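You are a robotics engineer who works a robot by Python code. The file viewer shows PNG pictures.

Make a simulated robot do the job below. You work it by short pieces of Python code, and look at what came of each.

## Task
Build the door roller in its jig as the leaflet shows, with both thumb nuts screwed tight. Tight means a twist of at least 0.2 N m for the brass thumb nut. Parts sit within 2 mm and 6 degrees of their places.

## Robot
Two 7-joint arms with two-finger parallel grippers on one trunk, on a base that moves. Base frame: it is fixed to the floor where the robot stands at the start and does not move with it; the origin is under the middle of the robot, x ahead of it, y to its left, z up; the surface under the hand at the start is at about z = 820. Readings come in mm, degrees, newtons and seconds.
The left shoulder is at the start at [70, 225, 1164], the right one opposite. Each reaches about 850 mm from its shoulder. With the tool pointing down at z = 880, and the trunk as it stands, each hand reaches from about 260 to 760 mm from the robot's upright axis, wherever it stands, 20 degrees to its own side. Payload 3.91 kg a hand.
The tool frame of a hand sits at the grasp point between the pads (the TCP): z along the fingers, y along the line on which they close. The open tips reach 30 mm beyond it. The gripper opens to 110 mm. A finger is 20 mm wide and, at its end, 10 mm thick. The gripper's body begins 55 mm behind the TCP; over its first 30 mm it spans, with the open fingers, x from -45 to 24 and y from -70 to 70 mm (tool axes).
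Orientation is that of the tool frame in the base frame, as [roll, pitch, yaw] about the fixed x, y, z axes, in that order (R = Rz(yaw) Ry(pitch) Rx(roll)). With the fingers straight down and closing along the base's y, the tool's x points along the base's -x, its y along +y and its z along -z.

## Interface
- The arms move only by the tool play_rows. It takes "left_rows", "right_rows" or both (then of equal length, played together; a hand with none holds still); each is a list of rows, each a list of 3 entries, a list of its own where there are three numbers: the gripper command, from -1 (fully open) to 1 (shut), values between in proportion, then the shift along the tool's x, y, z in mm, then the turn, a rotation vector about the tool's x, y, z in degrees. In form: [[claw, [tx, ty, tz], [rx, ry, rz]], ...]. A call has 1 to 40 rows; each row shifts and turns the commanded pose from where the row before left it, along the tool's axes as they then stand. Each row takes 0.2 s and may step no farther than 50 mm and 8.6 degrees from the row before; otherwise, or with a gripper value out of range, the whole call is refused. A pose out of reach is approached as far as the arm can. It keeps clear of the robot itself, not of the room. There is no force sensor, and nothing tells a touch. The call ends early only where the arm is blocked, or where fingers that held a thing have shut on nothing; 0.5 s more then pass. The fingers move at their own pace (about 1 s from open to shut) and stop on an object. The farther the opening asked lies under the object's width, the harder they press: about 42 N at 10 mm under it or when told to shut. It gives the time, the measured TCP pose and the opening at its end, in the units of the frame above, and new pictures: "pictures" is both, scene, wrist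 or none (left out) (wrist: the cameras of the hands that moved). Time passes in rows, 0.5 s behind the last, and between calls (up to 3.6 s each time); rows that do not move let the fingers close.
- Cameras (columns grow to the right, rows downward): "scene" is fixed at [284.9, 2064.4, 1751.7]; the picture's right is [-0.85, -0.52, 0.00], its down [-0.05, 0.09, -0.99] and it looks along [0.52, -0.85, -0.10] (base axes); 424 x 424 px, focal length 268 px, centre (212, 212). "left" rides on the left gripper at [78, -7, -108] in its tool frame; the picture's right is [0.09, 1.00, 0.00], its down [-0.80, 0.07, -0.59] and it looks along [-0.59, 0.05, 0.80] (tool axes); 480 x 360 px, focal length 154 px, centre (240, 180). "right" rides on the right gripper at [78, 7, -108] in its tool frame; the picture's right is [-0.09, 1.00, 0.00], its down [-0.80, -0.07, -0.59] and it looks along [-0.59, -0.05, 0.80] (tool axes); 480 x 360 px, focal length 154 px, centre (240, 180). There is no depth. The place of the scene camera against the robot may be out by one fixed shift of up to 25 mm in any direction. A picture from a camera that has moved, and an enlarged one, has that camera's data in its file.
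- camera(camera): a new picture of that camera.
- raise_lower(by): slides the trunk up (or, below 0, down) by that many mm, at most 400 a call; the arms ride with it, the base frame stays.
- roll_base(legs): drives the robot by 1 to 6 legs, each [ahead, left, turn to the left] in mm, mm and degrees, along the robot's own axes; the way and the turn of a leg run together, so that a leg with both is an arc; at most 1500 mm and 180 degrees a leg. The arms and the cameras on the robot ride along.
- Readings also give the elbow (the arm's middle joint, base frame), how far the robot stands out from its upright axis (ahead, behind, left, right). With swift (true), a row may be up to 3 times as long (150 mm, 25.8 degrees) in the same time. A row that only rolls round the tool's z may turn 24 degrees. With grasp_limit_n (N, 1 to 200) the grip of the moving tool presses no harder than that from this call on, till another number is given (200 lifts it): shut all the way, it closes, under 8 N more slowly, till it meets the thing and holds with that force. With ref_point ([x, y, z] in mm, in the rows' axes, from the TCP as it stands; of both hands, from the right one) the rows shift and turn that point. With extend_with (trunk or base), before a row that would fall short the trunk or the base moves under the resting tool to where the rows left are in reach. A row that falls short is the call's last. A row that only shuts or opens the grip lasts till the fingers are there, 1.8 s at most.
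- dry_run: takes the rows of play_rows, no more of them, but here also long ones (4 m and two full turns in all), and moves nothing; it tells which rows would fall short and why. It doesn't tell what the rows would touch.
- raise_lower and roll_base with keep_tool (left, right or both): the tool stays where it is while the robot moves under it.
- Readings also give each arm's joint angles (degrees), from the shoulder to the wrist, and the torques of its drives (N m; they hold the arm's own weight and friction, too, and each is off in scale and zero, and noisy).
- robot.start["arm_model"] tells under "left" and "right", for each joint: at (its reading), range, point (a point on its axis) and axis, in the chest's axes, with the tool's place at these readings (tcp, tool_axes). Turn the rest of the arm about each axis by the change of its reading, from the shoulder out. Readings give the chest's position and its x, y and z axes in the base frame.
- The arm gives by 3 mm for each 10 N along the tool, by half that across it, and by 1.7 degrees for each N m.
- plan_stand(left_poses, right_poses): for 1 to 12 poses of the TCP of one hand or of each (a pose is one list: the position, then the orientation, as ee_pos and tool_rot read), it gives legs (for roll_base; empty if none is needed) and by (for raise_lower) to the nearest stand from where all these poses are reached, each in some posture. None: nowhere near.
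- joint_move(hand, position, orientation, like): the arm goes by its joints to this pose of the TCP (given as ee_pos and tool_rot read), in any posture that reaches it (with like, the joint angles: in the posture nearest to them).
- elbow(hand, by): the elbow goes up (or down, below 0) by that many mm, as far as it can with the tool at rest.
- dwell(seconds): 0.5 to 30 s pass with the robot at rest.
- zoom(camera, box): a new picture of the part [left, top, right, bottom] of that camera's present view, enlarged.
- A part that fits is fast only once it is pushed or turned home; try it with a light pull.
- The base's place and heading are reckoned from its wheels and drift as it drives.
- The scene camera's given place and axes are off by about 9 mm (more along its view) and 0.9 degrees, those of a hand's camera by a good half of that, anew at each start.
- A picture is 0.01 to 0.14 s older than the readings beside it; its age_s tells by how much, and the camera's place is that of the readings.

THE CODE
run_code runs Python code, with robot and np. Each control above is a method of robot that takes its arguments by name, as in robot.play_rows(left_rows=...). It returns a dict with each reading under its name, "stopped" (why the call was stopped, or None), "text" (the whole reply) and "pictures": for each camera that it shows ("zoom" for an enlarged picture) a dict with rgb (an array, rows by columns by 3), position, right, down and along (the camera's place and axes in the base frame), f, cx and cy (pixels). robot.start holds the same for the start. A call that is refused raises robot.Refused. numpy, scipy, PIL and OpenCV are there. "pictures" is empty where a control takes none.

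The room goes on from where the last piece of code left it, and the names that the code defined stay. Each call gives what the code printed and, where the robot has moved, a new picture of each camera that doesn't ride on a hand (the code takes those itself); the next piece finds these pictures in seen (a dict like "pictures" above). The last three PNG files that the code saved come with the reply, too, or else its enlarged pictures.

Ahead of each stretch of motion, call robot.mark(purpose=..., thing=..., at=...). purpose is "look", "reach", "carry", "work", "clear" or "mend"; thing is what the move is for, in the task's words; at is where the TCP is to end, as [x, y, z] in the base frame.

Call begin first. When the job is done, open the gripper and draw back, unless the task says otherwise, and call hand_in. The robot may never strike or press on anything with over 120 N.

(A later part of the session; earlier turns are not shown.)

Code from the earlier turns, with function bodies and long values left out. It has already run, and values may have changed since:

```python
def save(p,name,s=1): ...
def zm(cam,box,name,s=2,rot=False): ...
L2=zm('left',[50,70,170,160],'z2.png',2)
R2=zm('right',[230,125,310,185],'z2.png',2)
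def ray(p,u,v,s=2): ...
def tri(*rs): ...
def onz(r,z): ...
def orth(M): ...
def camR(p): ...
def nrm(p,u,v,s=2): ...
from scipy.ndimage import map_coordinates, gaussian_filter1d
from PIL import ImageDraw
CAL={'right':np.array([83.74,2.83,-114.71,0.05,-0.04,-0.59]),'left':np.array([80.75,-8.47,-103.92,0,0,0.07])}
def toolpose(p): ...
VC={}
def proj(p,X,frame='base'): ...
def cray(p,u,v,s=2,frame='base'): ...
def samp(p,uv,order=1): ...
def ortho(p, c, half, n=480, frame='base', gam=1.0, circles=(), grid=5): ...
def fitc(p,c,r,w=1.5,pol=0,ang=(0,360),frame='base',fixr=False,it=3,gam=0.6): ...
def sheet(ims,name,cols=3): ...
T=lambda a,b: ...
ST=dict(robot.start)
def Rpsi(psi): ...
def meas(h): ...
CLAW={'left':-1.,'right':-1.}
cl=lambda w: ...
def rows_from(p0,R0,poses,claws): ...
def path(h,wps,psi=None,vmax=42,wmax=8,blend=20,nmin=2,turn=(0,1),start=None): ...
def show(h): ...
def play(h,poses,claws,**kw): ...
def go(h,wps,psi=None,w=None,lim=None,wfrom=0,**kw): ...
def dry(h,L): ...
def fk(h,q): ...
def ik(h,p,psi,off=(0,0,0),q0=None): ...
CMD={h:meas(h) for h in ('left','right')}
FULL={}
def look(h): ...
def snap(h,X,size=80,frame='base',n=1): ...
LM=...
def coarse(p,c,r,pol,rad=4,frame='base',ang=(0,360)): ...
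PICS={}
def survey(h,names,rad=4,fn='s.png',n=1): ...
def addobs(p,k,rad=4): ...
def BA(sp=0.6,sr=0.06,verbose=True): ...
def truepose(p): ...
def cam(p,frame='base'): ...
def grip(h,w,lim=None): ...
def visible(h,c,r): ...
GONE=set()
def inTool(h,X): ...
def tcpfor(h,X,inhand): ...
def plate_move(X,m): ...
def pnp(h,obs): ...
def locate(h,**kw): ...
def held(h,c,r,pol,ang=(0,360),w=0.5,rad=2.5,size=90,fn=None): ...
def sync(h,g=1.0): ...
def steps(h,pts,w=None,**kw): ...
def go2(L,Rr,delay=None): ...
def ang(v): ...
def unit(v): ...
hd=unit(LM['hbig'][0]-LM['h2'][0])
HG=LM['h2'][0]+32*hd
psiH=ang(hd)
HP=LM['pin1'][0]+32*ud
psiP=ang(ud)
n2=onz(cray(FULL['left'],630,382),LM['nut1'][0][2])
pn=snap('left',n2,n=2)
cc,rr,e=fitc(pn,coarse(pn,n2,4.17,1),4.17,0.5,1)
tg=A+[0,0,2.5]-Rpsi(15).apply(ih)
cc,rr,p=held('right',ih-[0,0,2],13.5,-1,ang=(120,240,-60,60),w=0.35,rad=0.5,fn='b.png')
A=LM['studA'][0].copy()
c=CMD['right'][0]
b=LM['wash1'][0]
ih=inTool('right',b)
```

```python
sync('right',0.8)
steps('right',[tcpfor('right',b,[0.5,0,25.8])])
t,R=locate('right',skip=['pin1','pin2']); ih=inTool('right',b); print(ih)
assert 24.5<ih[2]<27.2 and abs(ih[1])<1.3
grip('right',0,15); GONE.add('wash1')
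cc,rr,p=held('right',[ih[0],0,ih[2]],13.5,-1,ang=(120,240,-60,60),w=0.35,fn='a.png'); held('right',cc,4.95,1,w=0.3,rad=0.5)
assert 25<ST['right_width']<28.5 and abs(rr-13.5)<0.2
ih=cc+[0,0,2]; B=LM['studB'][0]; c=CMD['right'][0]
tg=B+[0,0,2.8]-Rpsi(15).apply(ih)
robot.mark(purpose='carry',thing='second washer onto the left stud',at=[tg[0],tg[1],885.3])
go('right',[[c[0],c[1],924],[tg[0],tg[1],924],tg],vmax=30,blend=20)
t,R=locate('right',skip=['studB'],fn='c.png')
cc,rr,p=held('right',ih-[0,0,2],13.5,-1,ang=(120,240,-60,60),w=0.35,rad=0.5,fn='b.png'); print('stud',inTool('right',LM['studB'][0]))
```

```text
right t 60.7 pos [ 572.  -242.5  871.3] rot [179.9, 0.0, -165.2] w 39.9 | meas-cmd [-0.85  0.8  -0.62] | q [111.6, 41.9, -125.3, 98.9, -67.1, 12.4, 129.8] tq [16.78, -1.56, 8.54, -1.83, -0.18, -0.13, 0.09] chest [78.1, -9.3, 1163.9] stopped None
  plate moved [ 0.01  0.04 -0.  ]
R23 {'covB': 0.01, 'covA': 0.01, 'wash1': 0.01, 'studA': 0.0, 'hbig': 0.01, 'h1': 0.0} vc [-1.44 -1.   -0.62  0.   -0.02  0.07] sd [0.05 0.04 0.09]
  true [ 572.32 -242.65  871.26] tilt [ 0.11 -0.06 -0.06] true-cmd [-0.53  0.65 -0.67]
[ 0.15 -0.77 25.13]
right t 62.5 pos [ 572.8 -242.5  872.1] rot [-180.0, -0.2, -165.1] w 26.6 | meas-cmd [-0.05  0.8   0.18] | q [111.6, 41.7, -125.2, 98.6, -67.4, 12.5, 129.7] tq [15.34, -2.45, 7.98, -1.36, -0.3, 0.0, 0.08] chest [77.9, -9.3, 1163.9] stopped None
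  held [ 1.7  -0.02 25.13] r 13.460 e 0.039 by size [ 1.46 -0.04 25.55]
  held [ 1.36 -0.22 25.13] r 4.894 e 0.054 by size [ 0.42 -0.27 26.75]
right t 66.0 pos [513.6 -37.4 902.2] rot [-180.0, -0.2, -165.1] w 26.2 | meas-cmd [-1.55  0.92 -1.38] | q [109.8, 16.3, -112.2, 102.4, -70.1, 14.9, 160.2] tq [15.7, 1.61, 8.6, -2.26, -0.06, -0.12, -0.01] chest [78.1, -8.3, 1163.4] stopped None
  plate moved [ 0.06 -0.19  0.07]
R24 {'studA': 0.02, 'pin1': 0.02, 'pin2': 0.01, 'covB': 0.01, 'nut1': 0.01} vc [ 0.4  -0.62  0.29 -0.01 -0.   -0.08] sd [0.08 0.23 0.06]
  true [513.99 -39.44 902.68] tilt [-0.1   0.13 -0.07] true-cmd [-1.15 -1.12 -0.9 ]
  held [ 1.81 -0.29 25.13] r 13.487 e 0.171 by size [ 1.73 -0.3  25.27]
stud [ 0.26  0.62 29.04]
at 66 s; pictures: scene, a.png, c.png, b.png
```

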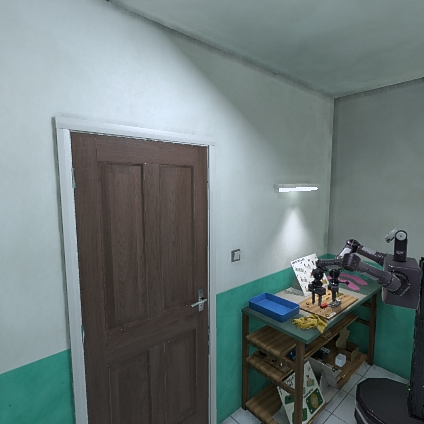

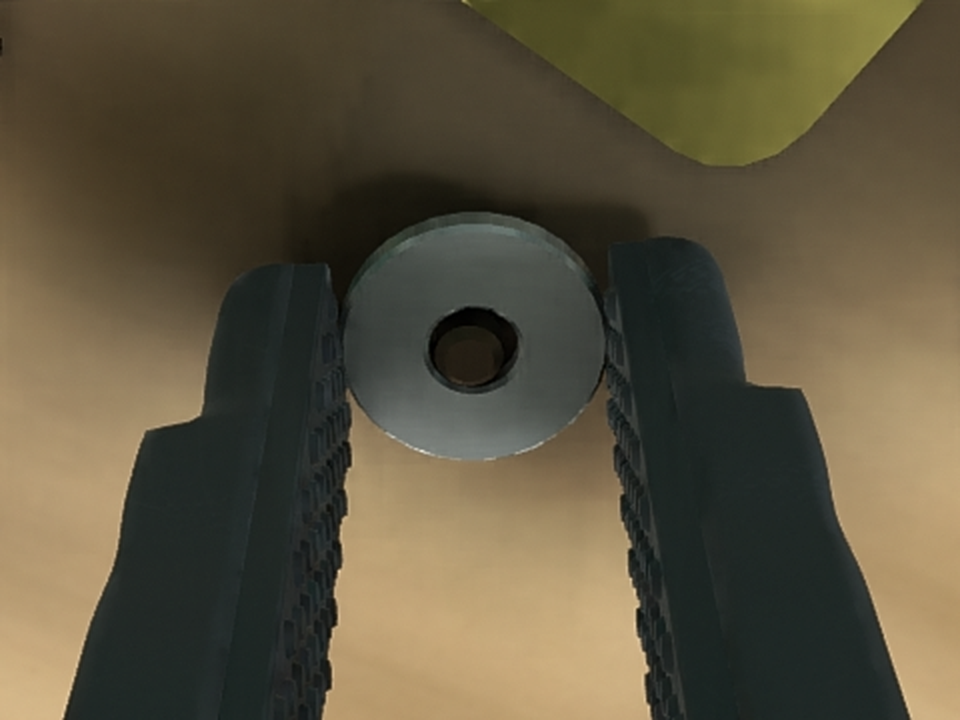

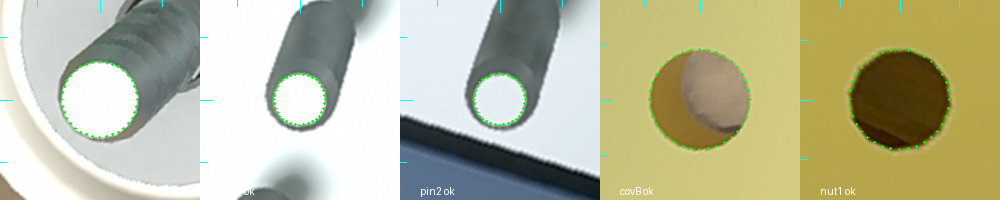

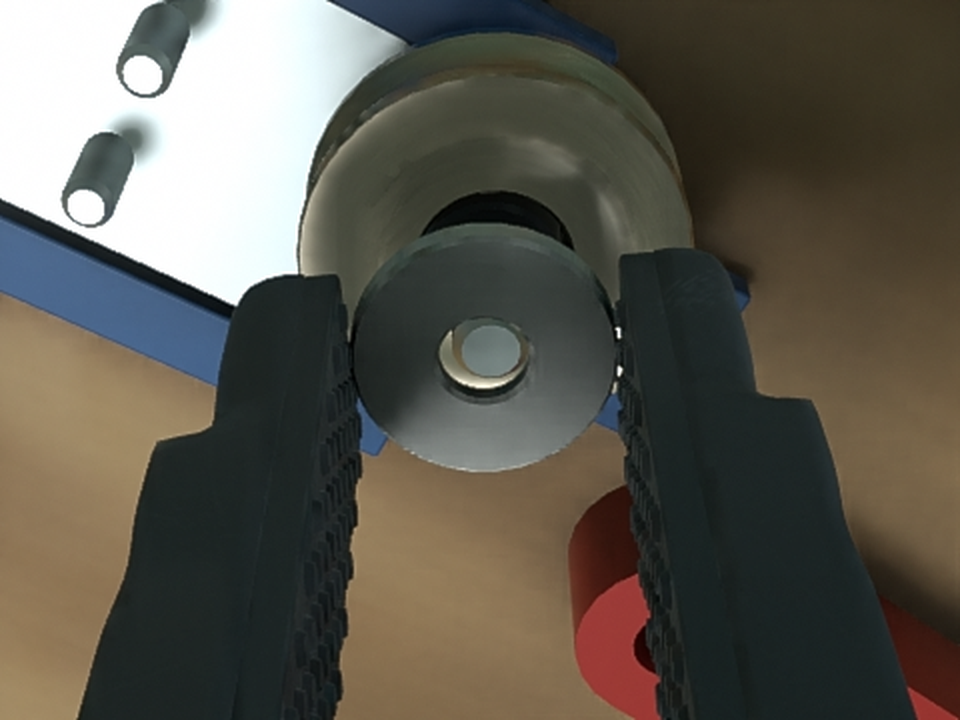

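```python
ih=np.array([1.45,0,27.5]); sync('right',0.85); B=LM['studB'][0].copy()
steps('right',[tcpfor('right',B-[0,0,d],ih) for d in (-1.5,-0.8,0.3,2,5,9,13,15.4)])
t,R=locate('right')
save(snap('right',ih,frame='tool',size=90),'b.png',2); print('bush top in tool',inTool('right',LM['studB'][0]-[0,0,18]))
# cover plate outline
cA,cB=LM['covA'][0],LM['covB'][0]; cv=unit(cB-cA); cu=np.cross(cv,[0,0,1]); cm=(cA+cB)/2
def edge(p,P0,d,lo,hi,frame='base'):
    s=np.arange(lo,hi,0.05); I=samp(p,proj(p,P0+s[:,None]*d,frame)); g=np.linalg.norm(gaussian_filter1d(I,4,axis=0,order=1,mode='nearest'),axis=1); return round(float(s[g.argmax()]),2)
p=PICS[('R1','covB')]
print([(edge(p,cm+v*cv,cu,-20,-8),edge(p,cm+v*cv,cu,20,35)) for v in (-20,0,20)],edge(p,cm+7*cu,cv,55,72),ang(cv))
```

```text
right t 68.0 pos [515.8 -38.5 885.9] rot [-180.0, -0.3, -165.1] w 26.2 | meas-cmd [0.82 0.04 0.16] | q [107.9, 15.6, -113.1, 101.2, -69.0, 13.3, 159.7] tq [15.96, 0.83, 8.58, -2.36, 0.0, -0.3, 0.07] chest [78.0, -8.3, 1163.3] stopped None
  plate moved [-0.03  0.24  0.08]
R25 {'studB': 0.05, 'studA': 0.07, 'pin1': 0.03, 'pin2': 0.05, 'covB': 0.02, 'nut1': 0.01} vc [-0.42  0.66  0.22  0.05  0.06  0.01] sd [0.07 0.2  0.05]
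  true [515.24 -38.08 886.51] tilt [-0.19  0.18 -0.09] true-cmd [0.26 0.46 0.77]
bush top in tool [ 1.79 -0.06 30.87]
[(-13.2, 27.25), (-13.25, 27.15), (-13.25, 27.15)] 64.35 65.13315921253592
at 68 s; pictures: scene, b.png
```

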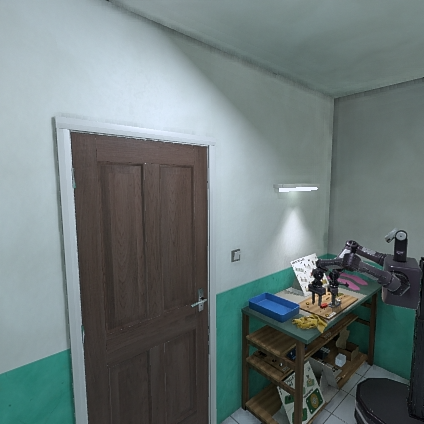

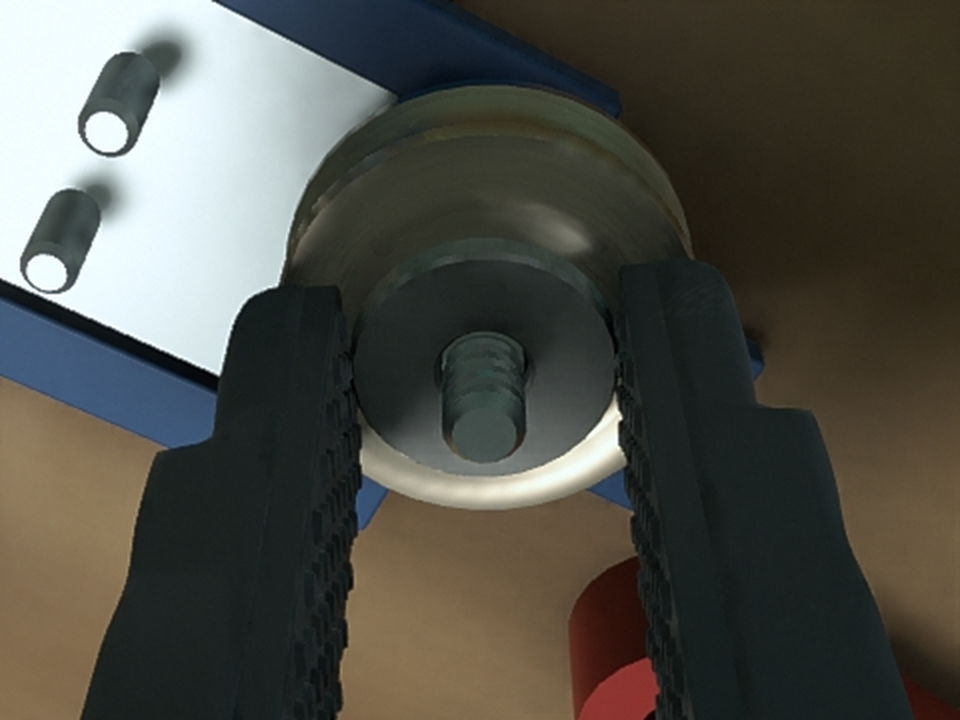

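```python
CC=cm+7*cu; psiC=ang(cv)
def dry2(L,Rr):
    rows={}
    for h,X in (('left',L),('right',Rr)):
        poses=[(np.array(x[:3],float),Rpsi(x[3])) for x in X]; rows[h+'_rows']=rows_from(*CMD[h],poses,[CLAW[h]]*len(poses))
    s=robot.dry_run(**rows)['text']; print(s); return s.startswith('every')
ok=dry2([(600,160,940,psiH),(*HG[:2],890,psiH),(*HP[:2],925,psiP),(*HP[:2],873,psiP),(HP[0],HP[1]-15,873,psiP)],[(*CC[:2],920,psiC)]+[(*CC[:2],882,psiC)]*4)
assert ok
c=CMD['right'][0]
robot.mark(purpose='clear',thing='second washer',at=list(c))
grip('right',40)
look('right'); save(snap('right',ih,frame='tool',size=90),'c.png',2)
robot.mark(purpose='reach',thing='red hanger (left hand), cover plate (right hand)',at=[HG[0],HG[1],871])
go2(dict(wps=[[HG[0],HG[1],925],[HG[0],HG[1],892]],psi=psiH,blend=25,vmax=36),
    dict(wps=[[c[0],c[1],928],[CC[0],CC[1],922],[CC[0],CC[1],882]],psi=psiC,w=52,wfrom=0.35,vmax=38,blend=20,turn=(0.2,0.95)),delay={'left':3})
t,R=locate('left',skip=['pin1','pin2']); save(snap('left',[5,0,34],frame='tool',size=140),'a.png',2); print(inTool('left',HG),inTool('left',LM['h2'][0]))
t,R=locate('right',skip=['pin1','pin2']); save(FULL['right'],'b.png',2); print(inTool('right',CC))
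```

```text
every row is in reach
right t 68.7 pos [516.3 -38.3 886.2] rot [-179.9, -0.3, -165.2] w 40.1 | meas-cmd [1.32 0.24 0.46] | q [107.9, 15.6, -113.1, 101.1, -69.1, 13.4, 159.7] tq [16.58, 1.03, 8.61, -1.97, -0.11, -0.08, 0.06] chest [79.1, -7.3, 1164.6] stopped None
left t 72.3 pos [567.9  10.2 891. ] rot [-179.9, 0.0, 64.0] w 39.2 | meas-cmd [-1.69  0.2  -1.  ] | q [112.0, 8.5, -121.1, 88.8, -62.7, 22.1, 53.7] tq [26.36, 2.08, 7.35, -4.3, 0.06, 0.01, -0.2] chest [78.7, -11.0, 1164.0] stopped None
right t 72.3 pos [ 509.4 -268.2  881.7] rot [179.8, 0.0, -114.8] w 52.0 | meas-cmd [-0.79  0.27 -0.3 ] | q [118.4, 52.8, -128.9, 113.6, -69.1, 9.2, 81.6] tq [12.95, -3.72, 8.57, -1.63, -0.16, -0.01, 0.11] chest [78.7, -11.0, 1164.0] stopped None
  plate moved [0. 0. 0.]
L11 {'h2': 0.01, 'h1': 0.01, 'hbig': 0.02, 'nut2': 0.0} vc [ 0.73 -1.39  1.45 -0.02  0.01  0.  ] sd [0.06 0.07 0.11]
  true [569.74  10.8  892.02] tilt [ 0.13  0.14 -0.09] true-cmd [0.15 0.8  0.02]
[-0.82  0.34 37.23] [31.18  0.29 37.26]
  plate moved [0. 0. 0.]
R27 {'covA': 0.02, 'covB': 0.02} vc [-0.25 -0.05  0.84  0.01 -0.    0.04] sd [0.07 0.08 0.19]
  true [ 510.91 -268.7   882.25] tilt [0.02 0.17 0.02] true-cmd [ 0.72 -0.24  0.25]
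[ 0.05  0.63 44.67]
at 72 s; pictures: scene, c.png, a.png, b.png
```

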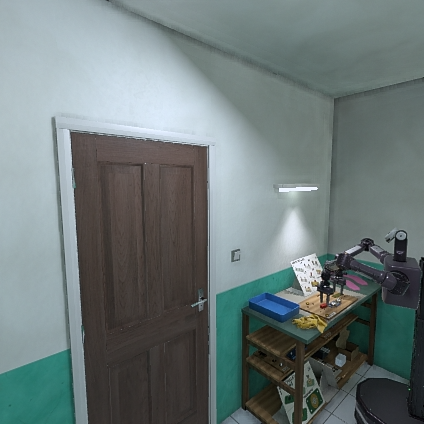

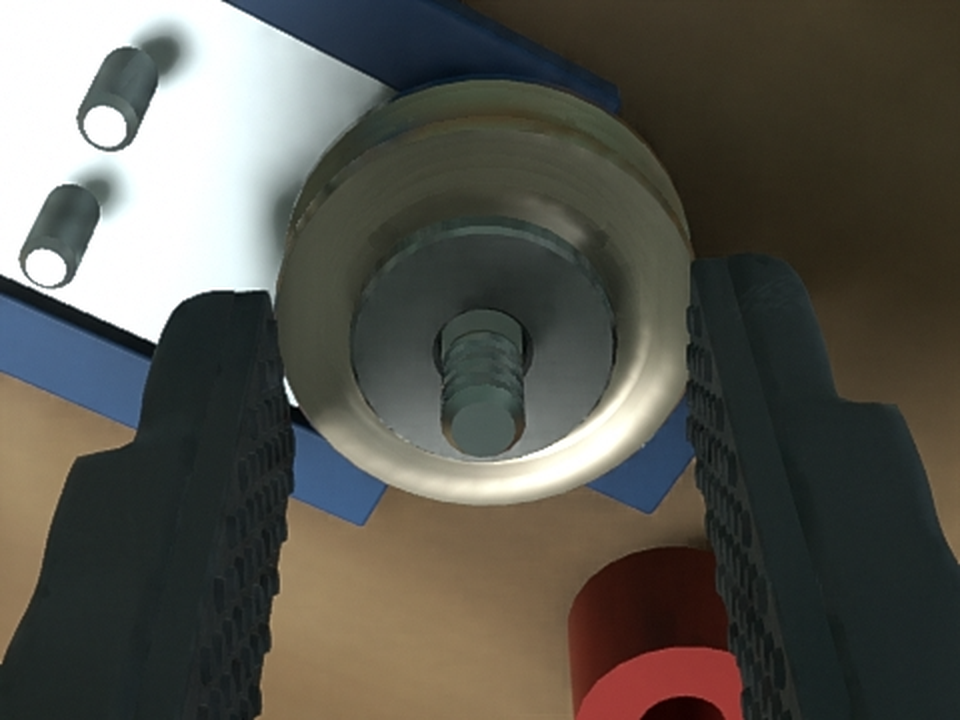

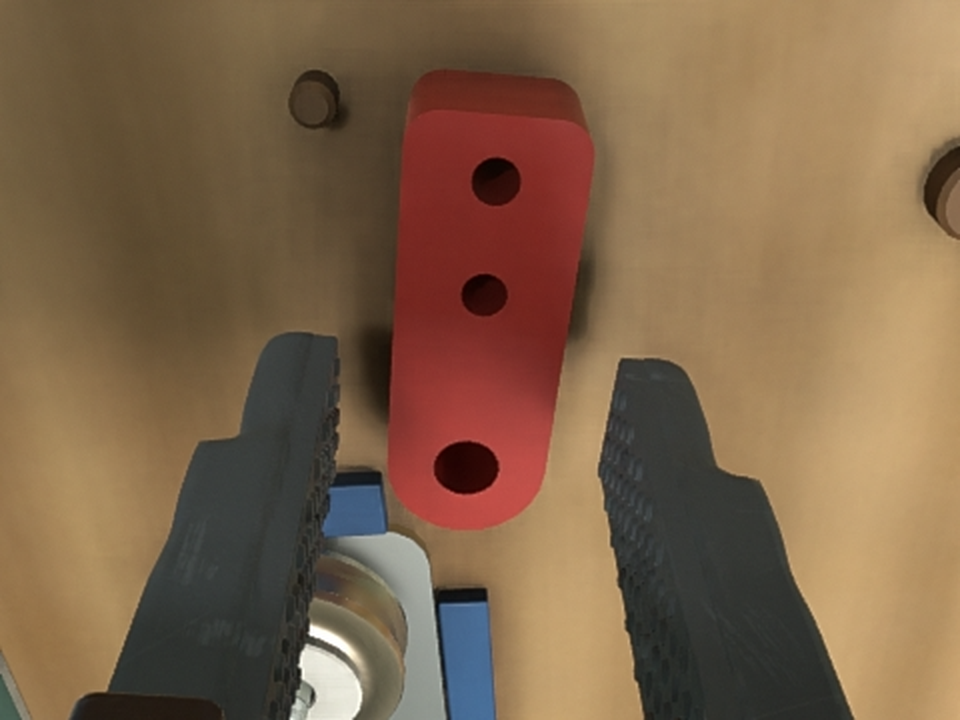

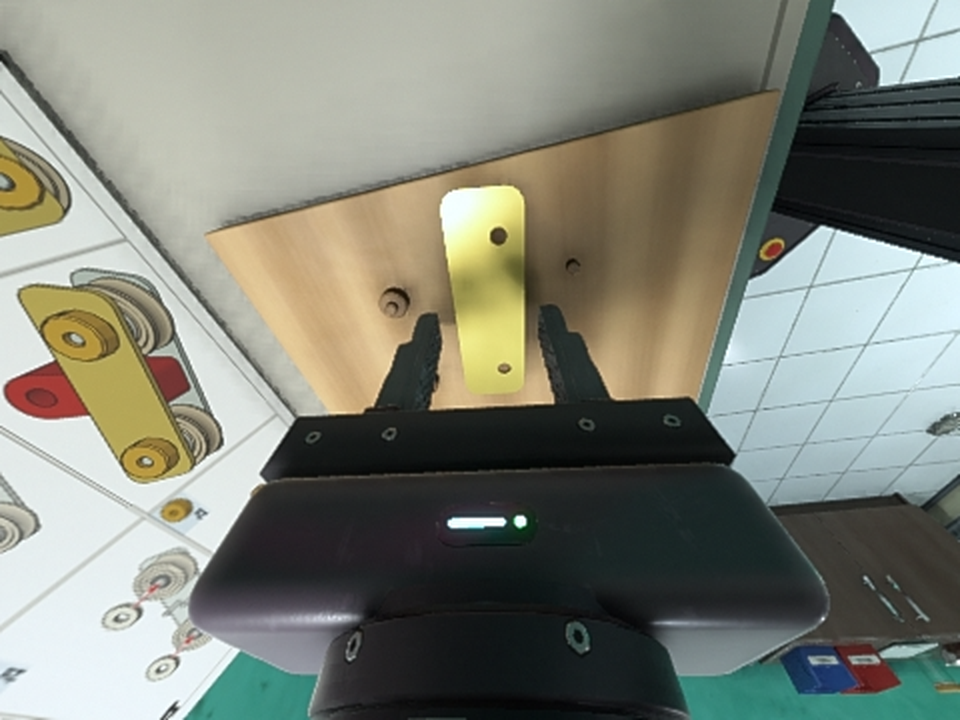

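```python
sync('left',0.8)
go('left',[tcpfor('left',HG,[0.5,0,16])],vmax=10)
t,R=locate('left',skip=['pin1','pin2']); i2=inTool('left',LM['h2'][0]); print(i2)
grip('left',0,30); GONE.update(['h1','h2','hbig'])
def hanger():
    a=held('left',[i2[0],0,i2[2]],3.33,1)[0]; b=held('left',[i2[0]-17,0,i2[2]],3.33,1)[0]; c=held('left',[i2[0]-48,0,i2[2]],5.32,1)[0]
    k=np.linalg.norm(LM['h2'][0]-LM['hbig'][0])/np.linalg.norm(a-c); o=CAL['left'][:3]
    a,b,c=[o+(x-o)*k for x in (a,b,c)]; print(a,b,c,ang(a-c)); return a,b,c
a,b,c_=hanger()
assert 23<ST['left_width']<27 and abs(ang(a-c_))<1.5
ih=(a+b)/2+[0,0,20]; psi=psiP+ang(a-c_); PM=(LM['pin1'][0]+LM['pin2'][0])/2
tg=PM+[0,0,2.8]-Rpsi(psi).apply(ih); c=CMD['left'][0]
robot.mark(purpose='carry',thing='red hanger onto its two pins',at=[tg[0],tg[1],tg[2]-16.8])
go('left',[[c[0],c[1],930],[tg[0],tg[1],930],tg],psi=psi,vmax=26,blend=16,turn=(0.2,0.8),wmax=20)
t,R=locate('left',skip=['pin1','pin2'],fn='c.png'); a,b,c_=hanger()
print('pins',inTool('left',LM['pin1'][0]),inTool('left',LM['pin2'][0]))
save(snap('left',[20,0,34],frame='tool',size=160),'a.png',2)
```

```text
left t 73.5 pos [569.1  10.3 869.8] rot [-179.9, 0.0, 64.1] w 39.2 | meas-cmd [-0.31  0.79 -0.99] | q [109.4, 7.8, -122.0, 87.7, -61.4, 20.2, 53.6] tq [26.76, 1.23, 7.5, -3.64, 0.03, -0.08, -0.11] chest [78.7, -11.1, 1164.0] stopped None
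  plate moved [0. 0. 0.]
L12 {'h2': 0.01, 'h1': 0.01, 'hbig': 0.02, 'nut2': 0.02} vc [ 1.63 -0.1   0.57  0.   -0.03 -0.06] sd [0.04 0.06 0.1 ]
  true [570.18  10.03 870.67] tilt [-0.01  0.14 -0.06] true-cmd [ 0.77  0.52 -0.12]
[31.73 -0.52 15.84]
left t 75.0 pos [568.6   8.7 869.8] rot [-180.0, 0.1, 64.0] w 25.2 | meas-cmd [-0.81 -0.81 -0.99] | q [109.4, 7.9, -121.9, 87.7, -61.4, 20.2, 53.5] tq [25.37, 2.77, 5.7, -3.52, -0.21, -0.09, -0.11] chest [78.4, -11.5, 1164.0] stopped None
  held [32.85 -0.13 15.84] r 3.391 e 0.015 by size [33.73 -0.28 13.67]
  held [15.91 -0.08 15.84] r 3.388 e 0.016 by size [17.04 -0.23 13.76]
  held [-14.99   0.03  15.84] r 5.339 e 0.017 by size [-14.65   0.    15.4 ]
[32.66 -0.09 16.31] [15.65 -0.04 16.31] [-15.37   0.07  16.31] -0.18975398663460705
Traceback (most recent call last):
  File "code43", line 15, in <module>
    go('left',[[c[0],c[1],930],[tg[0],tg[1],930],tg],psi=psi,vmax=26,blend=16,turn=(0.2,0.8),wmax=20)
    ~~^^^^^^^^^^^^^^^^^^^^^^^^^^^^^^^^^^^^^^^^^^^^^^^^^^^^^^^^^^^^^^^^^^^^^^^^^^^^^^^^^^^^^^^^^^^^^^^
  File "code11", line 41, in go
    r=play(h,poses,claws,**({'grasp_limit_n':lim} if lim else {})); PSI[h]=psi; return r
  File "code11", line 34, in play
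    r=robot.play_rows(**{h+'_rows':rows},**kw); ST.update(r)
Refused: row 4 steps farther than a row can; nothing moved
at 75 s; pictures: scene, 430_zoom.png, 431_zoom.png, 432_zoom.png
```

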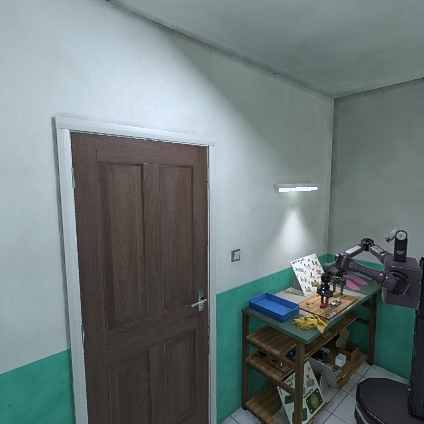

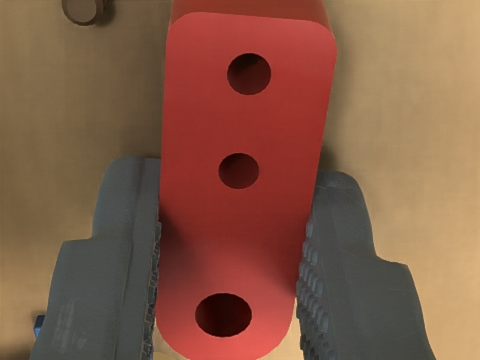

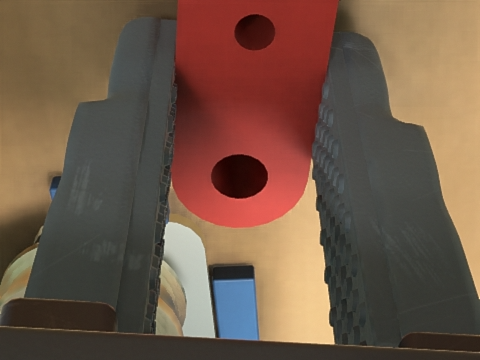

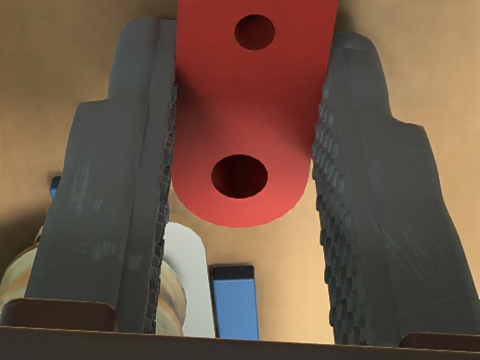

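```python
go('left',[[c[0],c[1],928],[tg[0],tg[1],928],tg],psi=psi,vmax=26,blend=16,turn=(0.13,0.88),wmax=8.5)
t,R=locate('left',skip=['pin1','pin2'],fn='c.png'); a,b,c_=hanger()
print('pins',inTool('left',LM['pin1'][0]),inTool('left',LM['pin2'][0]))
save(snap('left',[20,0,34],frame='tool',size=160),'a.png',2)
```

```text
left t 79.3 pos [530.4 -89.7 888.7] rot [-179.9, -0.2, 162.2] w 25.2 | meas-cmd [-0.65 -1.35 -1.99] | q [105.3, -4.4, -110.8, 80.7, -70.5, 18.6, 157.6] tq [25.05, 2.55, 7.85, -3.09, 0.1, -0.02, -0.08] chest [79.5, -10.9, 1162.9] stopped None
  plate moved [ 0.02  0.19 -0.04]
L13 {'studA': 0.01, 'studB': 0.01, 'covB': 0.01} vc [-0.07 -0.19  0.7   0.03  0.    0.01] sd [0.17 0.21 0.11]
  true [530.89 -89.54 889.56] tilt [-0.14  0.29 -0.1 ] true-cmd [-0.16 -1.19 -1.13]
  held [32.84 -0.11 15.84] r 3.395 e 0.016 by size [33.78 -0.28 13.51]
  held [15.9  -0.08 15.84] r 3.388 e 0.016 by size [17.03 -0.23 13.76]
  held [-15.01   0.04  15.84] r 5.345 e 0.017 by size [-14.55  -0.    15.28]
[32.66 -0.08 16.29] [15.65 -0.05 16.29] [-15.37   0.07  16.29] -0.17778881962731255
pins [32.77  1.35 38.09] [15.73  1.44 38.07]
at 79 s; pictures: scene, c.png, a.png
```

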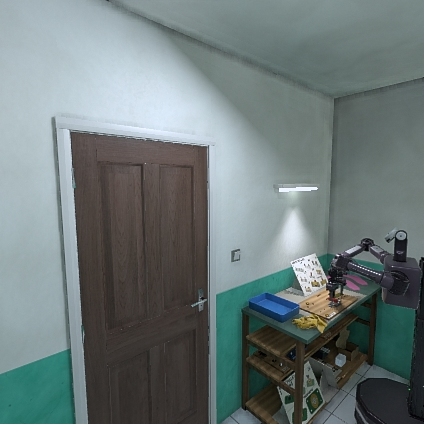

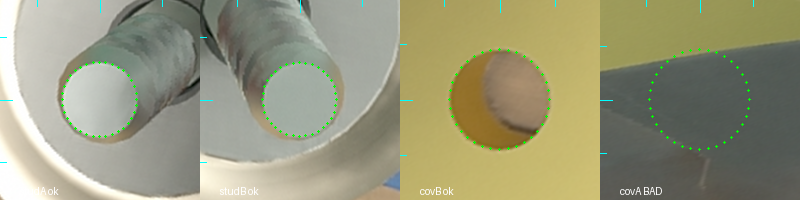

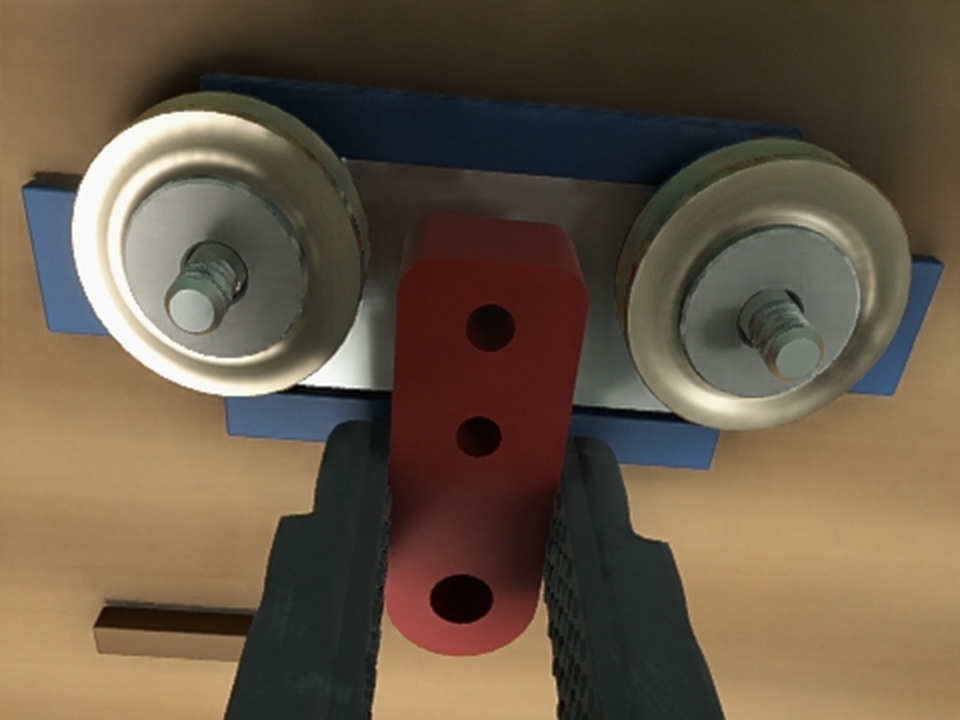

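```python
ih=np.array([24.25,-0.06,36.1]); sync('left',0.8); PM=(LM['pin1'][0]+LM['pin2'][0])/2
steps('left',[tcpfor('left',PM+[0,0,d],ih) for d in (1.5,1.0)])
t,R=locate('left',skip=['pin1','pin2','covA']); PM=(LM['pin1'][0]+LM['pin2'][0])/2; s=inTool('left',PM); print(s)
assert np.linalg.norm(s[:2]-ih[:2])<0.9
sync('left',0.7)
steps('left',[tcpfor('left',PM-[0,0,d],ih) for d in (0,1.5,4,7.5,11,13,14.2)])
t,R=locate('left',skip=['pin1','pin2','covA']); a,b,c_=hanger()
print('plate top in tool',inTool('left',LM['pin1'][0]-[0,0,14]))
save(snap('left',[20,0,24],frame='tool',size=170),'a.png',2)
```

```text
left t 79.9 pos [529.7 -88.5 888.3] rot [-179.8, -0.3, 162.3] w 25.2 | meas-cmd [-1.63 -0.34 -0.27] | q [105.4, -4.1, -110.8, 80.9, -70.4, 18.5, 157.6] tq [25.79, 3.33, 7.68, -3.31, 0.04, 0.0, -0.16] chest [79.4, -10.8, 1162.9] stopped None
  plate moved [ 0.01  0.1  -0.04]
L14 {'studA': 0.01, 'studB': 0.0, 'covB': 0.0} vc [-0.13 -0.91  1.03  0.    0.    0.01] sd [0.17 0.21 0.11]
  true [530.74 -88.59 889.69] tilt [-0.18  0.22 -0.17] true-cmd [-0.59 -0.43  1.12]
[23.88  0.6  38.18]
left t 81.4 pos [531.6 -88.5 875.4] rot [-179.9, -0.1, 162.3] w 25.2 | meas-cmd [ 0.31 -0.43  1.99] | q [103.7, -4.2, -111.7, 80.4, -69.5, 17.2, 157.3] tq [20.73, 1.61, 5.48, -2.92, 0.02, -0.1, -0.23] chest [77.6, -12.2, 1163.3] stopped None
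  plate moved [-0.02 -0.27 -0.03]
L15 {'studA': 0.02, 'studB': 0.01, 'covB': 0.02} vc [-0.4  -1.52 -0.09 -0.06 -0.01 -0.01] sd [0.17 0.21 0.1 ]
  true [531.36 -87.89 876.04] tilt [-0.19  0.08 -0.1 ] true-cmd [0.08 0.19 2.63]
  held [32.84 -0.1  15.84] r 3.381 e 0.025 by size [33.58 -0.23 14.  ]
  held [15.9  -0.08 15.84] r 3.387 e 0.017 by size [17.01 -0.23 13.8 ]
  held [-15.     0.03  15.84] r 5.341 e 0.017 by size [-14.61  -0.01  15.36]
[32.64 -0.07 16.32] [15.64 -0.05 16.32] [-15.38   0.06  16.32] -0.15732530887682913
plate top in tool [32.82 -0.55 38.45]
at 82 s; pictures: scene, a.png
```

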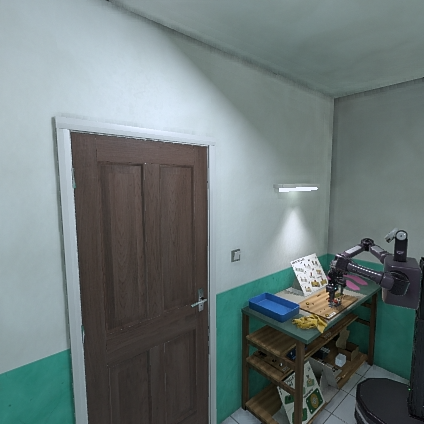

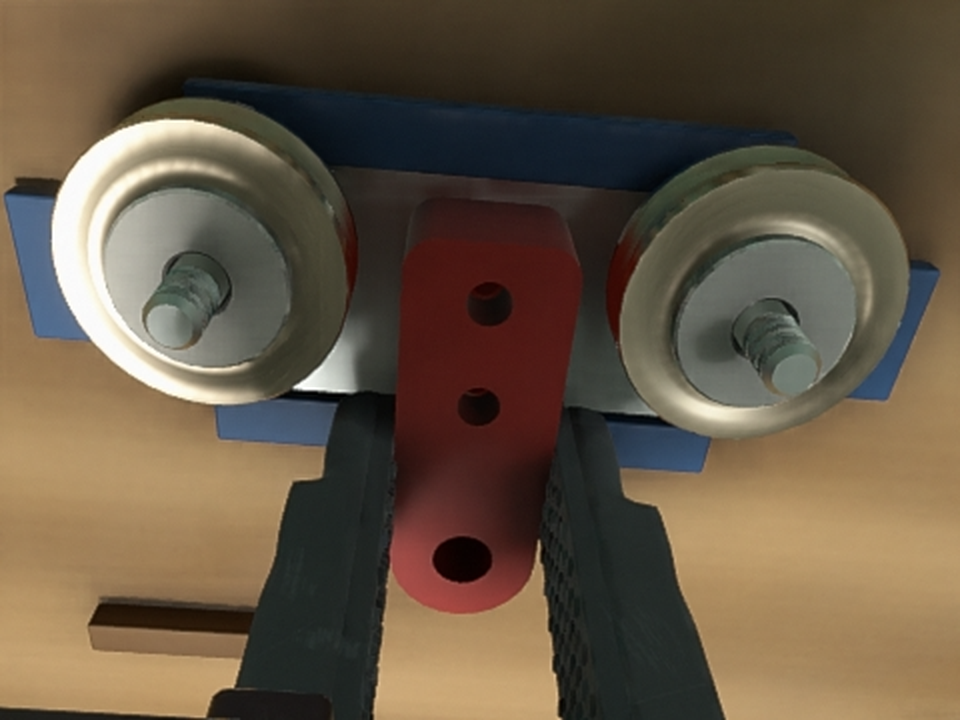

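```python
for k,v in dict(near1=((L2,198,94),(R2,487,118)),near2=((L2,629,258),(R2,898,215)),far1=((L2,633,481),(R2,779,456)),far2=((L2,245,348),(R2,400,376)),end1=((L2,65,121),(R2,324,169)),pin1=((L2,394,283),(R2,668,290)),studA=((L2,108,230),(R2,494,298))).items(): print(k,T(*v))
save(PICS[('R1','pin2')],'a.png',2); save(PICS[('L1','pin2')],'b.png',2)
look('right'); save(FULL['right'],'c.png',2)
print([k for k in PICS if k[1]=='pin2'])
```

```text
near1 (array([ 464.71, -115.81,  838.65]), [0.32, 0.32])
near2 (array([492.51, -27.32, 838.83]), [0.15, 0.15])
far1 (array([550.56, -45.33, 838.96]), [0.19, 0.19])
far2 (array([ 522.74, -133.64,  839.52]), [0.01, 0.01])
end1 (array([ 473.07, -149.91,  838.78]), [0.33, 0.33])
pin1 (array([500.14, -78.21, 851.65]), [0.06, 0.06])
studA (array([ 488.49, -118.68,  873.75]), [0.01, 0.01])
[('R1', 'pin2'), ('L1', 'pin2'), ('L2', 'pin2'), ('R6', 'pin2'), ('L4', 'pin2'), ('R7', 'pin2'), ('R8', 'pin2'), ('R9', 'pin2'), ('R10', 'pin2'), ('L5', 'pin2'), ('R16', 'pin2'), ('R24', 'pin2'), ('R25', 'pin2')]
at 82 s; pictures: a.png, b.png, c.png
```

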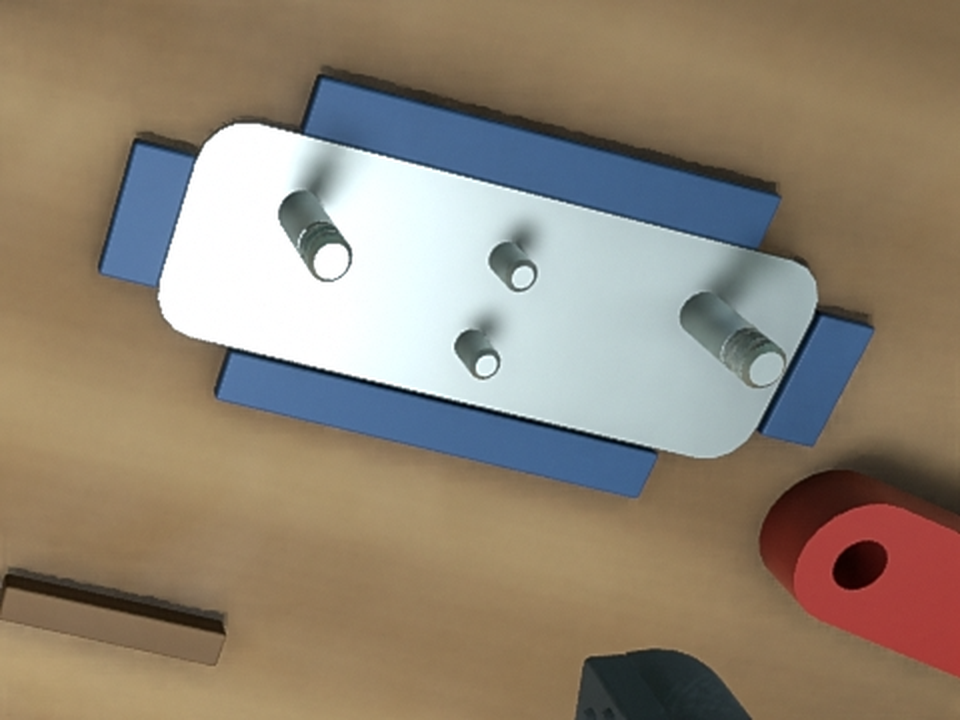

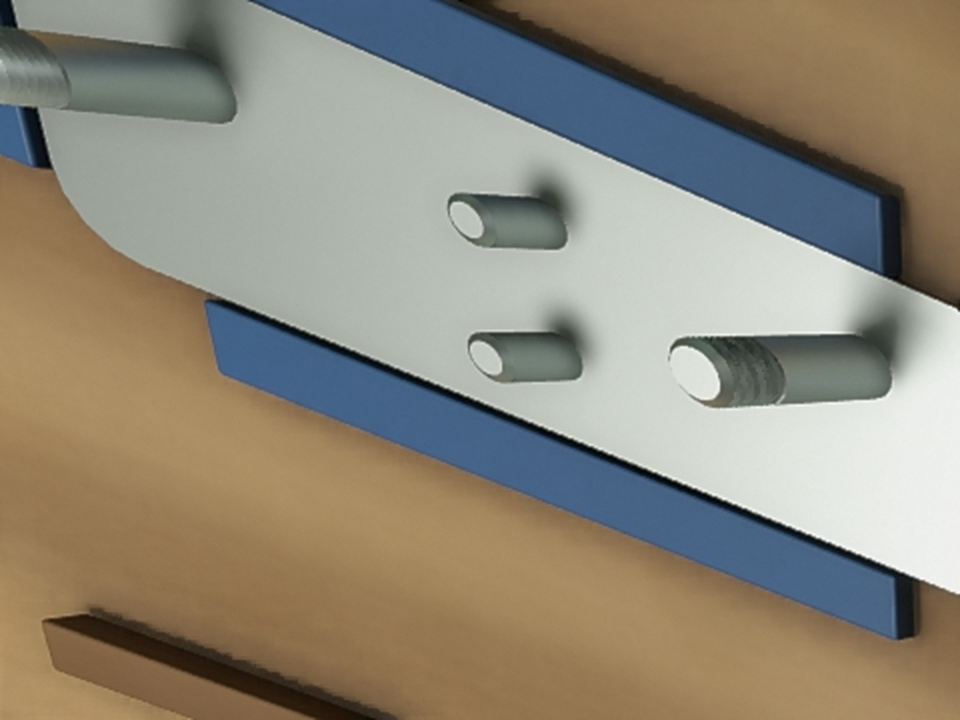

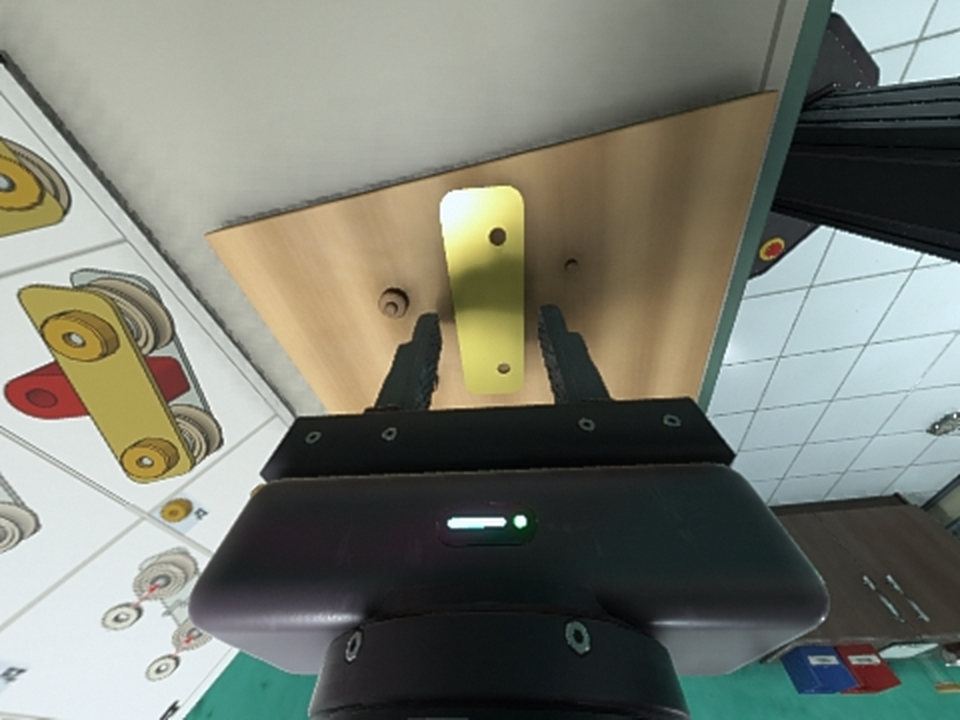

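```python
for v,k,r in (('R8','pin1',3),('R8','pin2',3),('R4','pin1',3),('R10','pin1',3),('R7','pin2',3)):
    p=PICS[(v,k)]; top,rr,e=fitc(p,coarse(p,LM[k][0],2,-1,1.5),2,0.3,-1); a=ang(cam(p)[0]-top); out=[]
    zs=np.arange(9,17,0.05); th=np.radians(a+np.arange(-50,51,10))
    X=top+np.stack([r*np.cos(th),r*np.sin(th),0*th],-1)[:,None]-zs[None,:,None]*np.array([0,0,1])
    g=np.abs(gaussian_filter1d(samp(p,proj(p,X)).sum(-1),4,axis=1,order=1,mode='nearest')).sum(0)
    side=np.array([-np.sin(np.radians(a)),np.cos(np.radians(a)),0])
    print(v,k,'pin length',zs[g.argmax()],'radius',edge(p,top-[0,0,7],side,2,4),edge(p,top-[0,0,7],-side,2,4))
for k in ('studA','studB'):
    c=LM[k][0]-[0,0,16]; p=snap('left',c,n=2,size=100)
    for z in (857,858,859): 
        c1=onz(cray(p,*proj(p,c),s=1),z); print(k,LM[k][0],fitc(p,coarse(p,c1,13.5,0,1.5),13.5,0.3,0))
for k in ('h2',):
    p=PICS[('L12',k)]; print('hanger end top',edge(p,LM[k][0],-hd,7,11),[(dz,edge(p,LM[k][0]-[0,0,dz],-hd,7,11)) for dz in (19,20,21)])
save(snap('left',[25,0,16],frame='tool',n=3),'a.png',2)
save(PICS[('R7','pin2')],'b.png',2)
zm('scene',[318,298,348,320],'c.png',2)
```

```text
R8 pin1 pin length 14.050000000000072 radius 2.95 3.0
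R8 pin2 pin length 14.000000000000071 radius 3.0 3.0
R4 pin1 pin length 13.95000000000007 radius 3.0 3.0
R10 pin1 pin length 14.000000000000071 radius 3.0 3.0
R7 pin2 pin length 14.050000000000072 radius 3.0 3.0
studA [ 488.16 -118.95  873.62] (array([ 488.67, -119.56,  857.  ]), np.float64(13.619574307290003), 0.03196588107758114)
studA [ 488.16 -118.95  873.62] (array([ 488.36, -119.17,  858.  ]), np.float64(13.50696500428327), 0.03282731621115076)
studA [ 488.16 -118.95  873.62] (array([ 488.06, -118.78,  859.  ]), np.float64(13.397256182313997), 0.033175110498820715)
studB [513.53 -38.71 873.65] (array([514.33, -38.29, 857.  ]), np.float64(13.645955116474502), 0.03950188024261614)
studB [513.53 -38.71 873.65] (array([513.82, -38.56, 858.  ]), np.float64(13.537094066318376), 0.038704657968454015)
studB [513.53 -38.71 873.65] (array([513.31, -38.82, 859.  ]), np.float64(13.42844681439078), 0.03619641767072945)
hanger end top 9.1 [(19, 9.35), (20, 9.05), (21, 8.75)]
at 82 s; pictures: a.png, b.png, c.png
```

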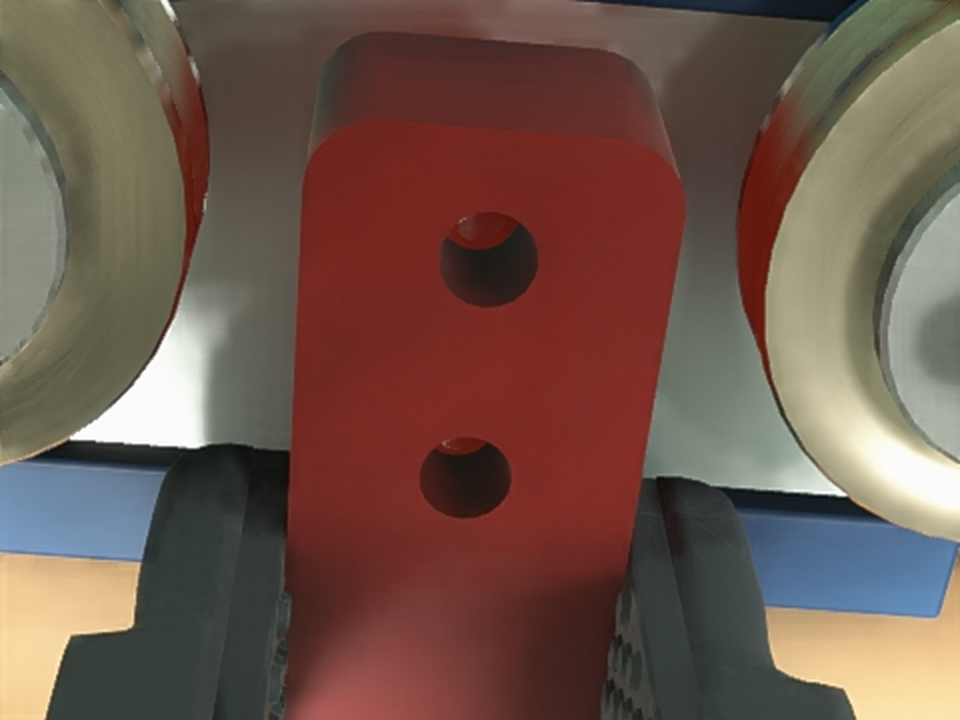

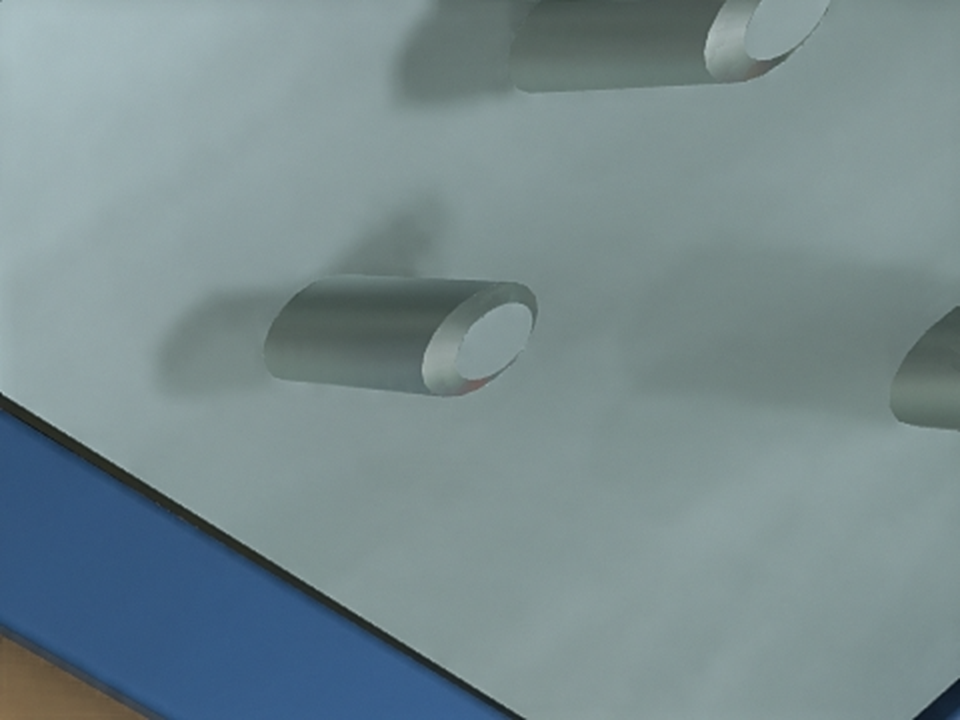

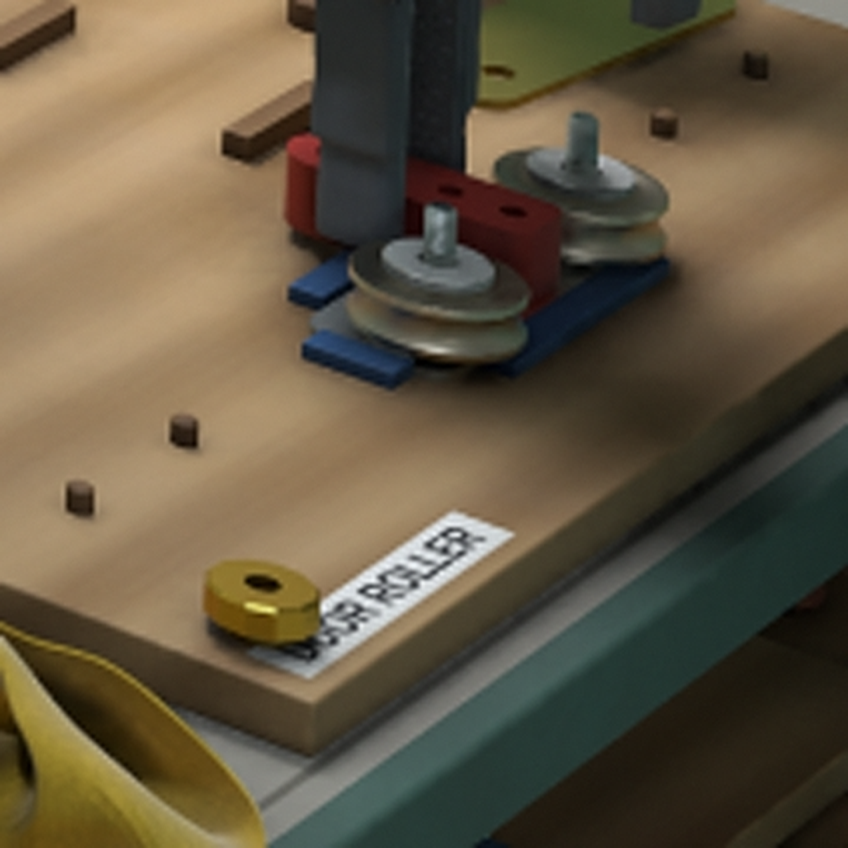

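```python
vd=unit(LM['studB'][0]-LM['studA'][0]); ud=np.cross(vd,[0,0,1]); M0=(LM['studA'][0]+LM['studB'][0])/2
for name,corner in (('a.png',np.array([550.6,-45.8,838.8])),('b.png',np.array([522.9,-134.3,838.8]))):
    ims=[]; seenv=set(); now=snap('left',corner,n=2)
    for key,q in list(PICS.items())+[(('now',''),now)]:
        if key[0] in seenv or q['view'] not in VC: continue
        uv=proj(q,corner)
        if 15<uv[0]<465 and 15<uv[1]<345:
            seenv.add(key[0]); im=ortho(q,corner,7.5,300,grid=1,gam=0.7); d=ImageDraw.Draw(im); o=cam(q)[0]-corner
            d.text((20,285),key[0]+' %.2f %.2f'%(o[0]/o[2],o[1]/o[2])); d.line([(145,150),(155,150)],fill='red'); d.line([(150,145),(150,155)],fill='red'); ims.append(im)
    sheet(ims[:12],name,4)
```

```text
at 82 s; pictures: a.png, b.png
```

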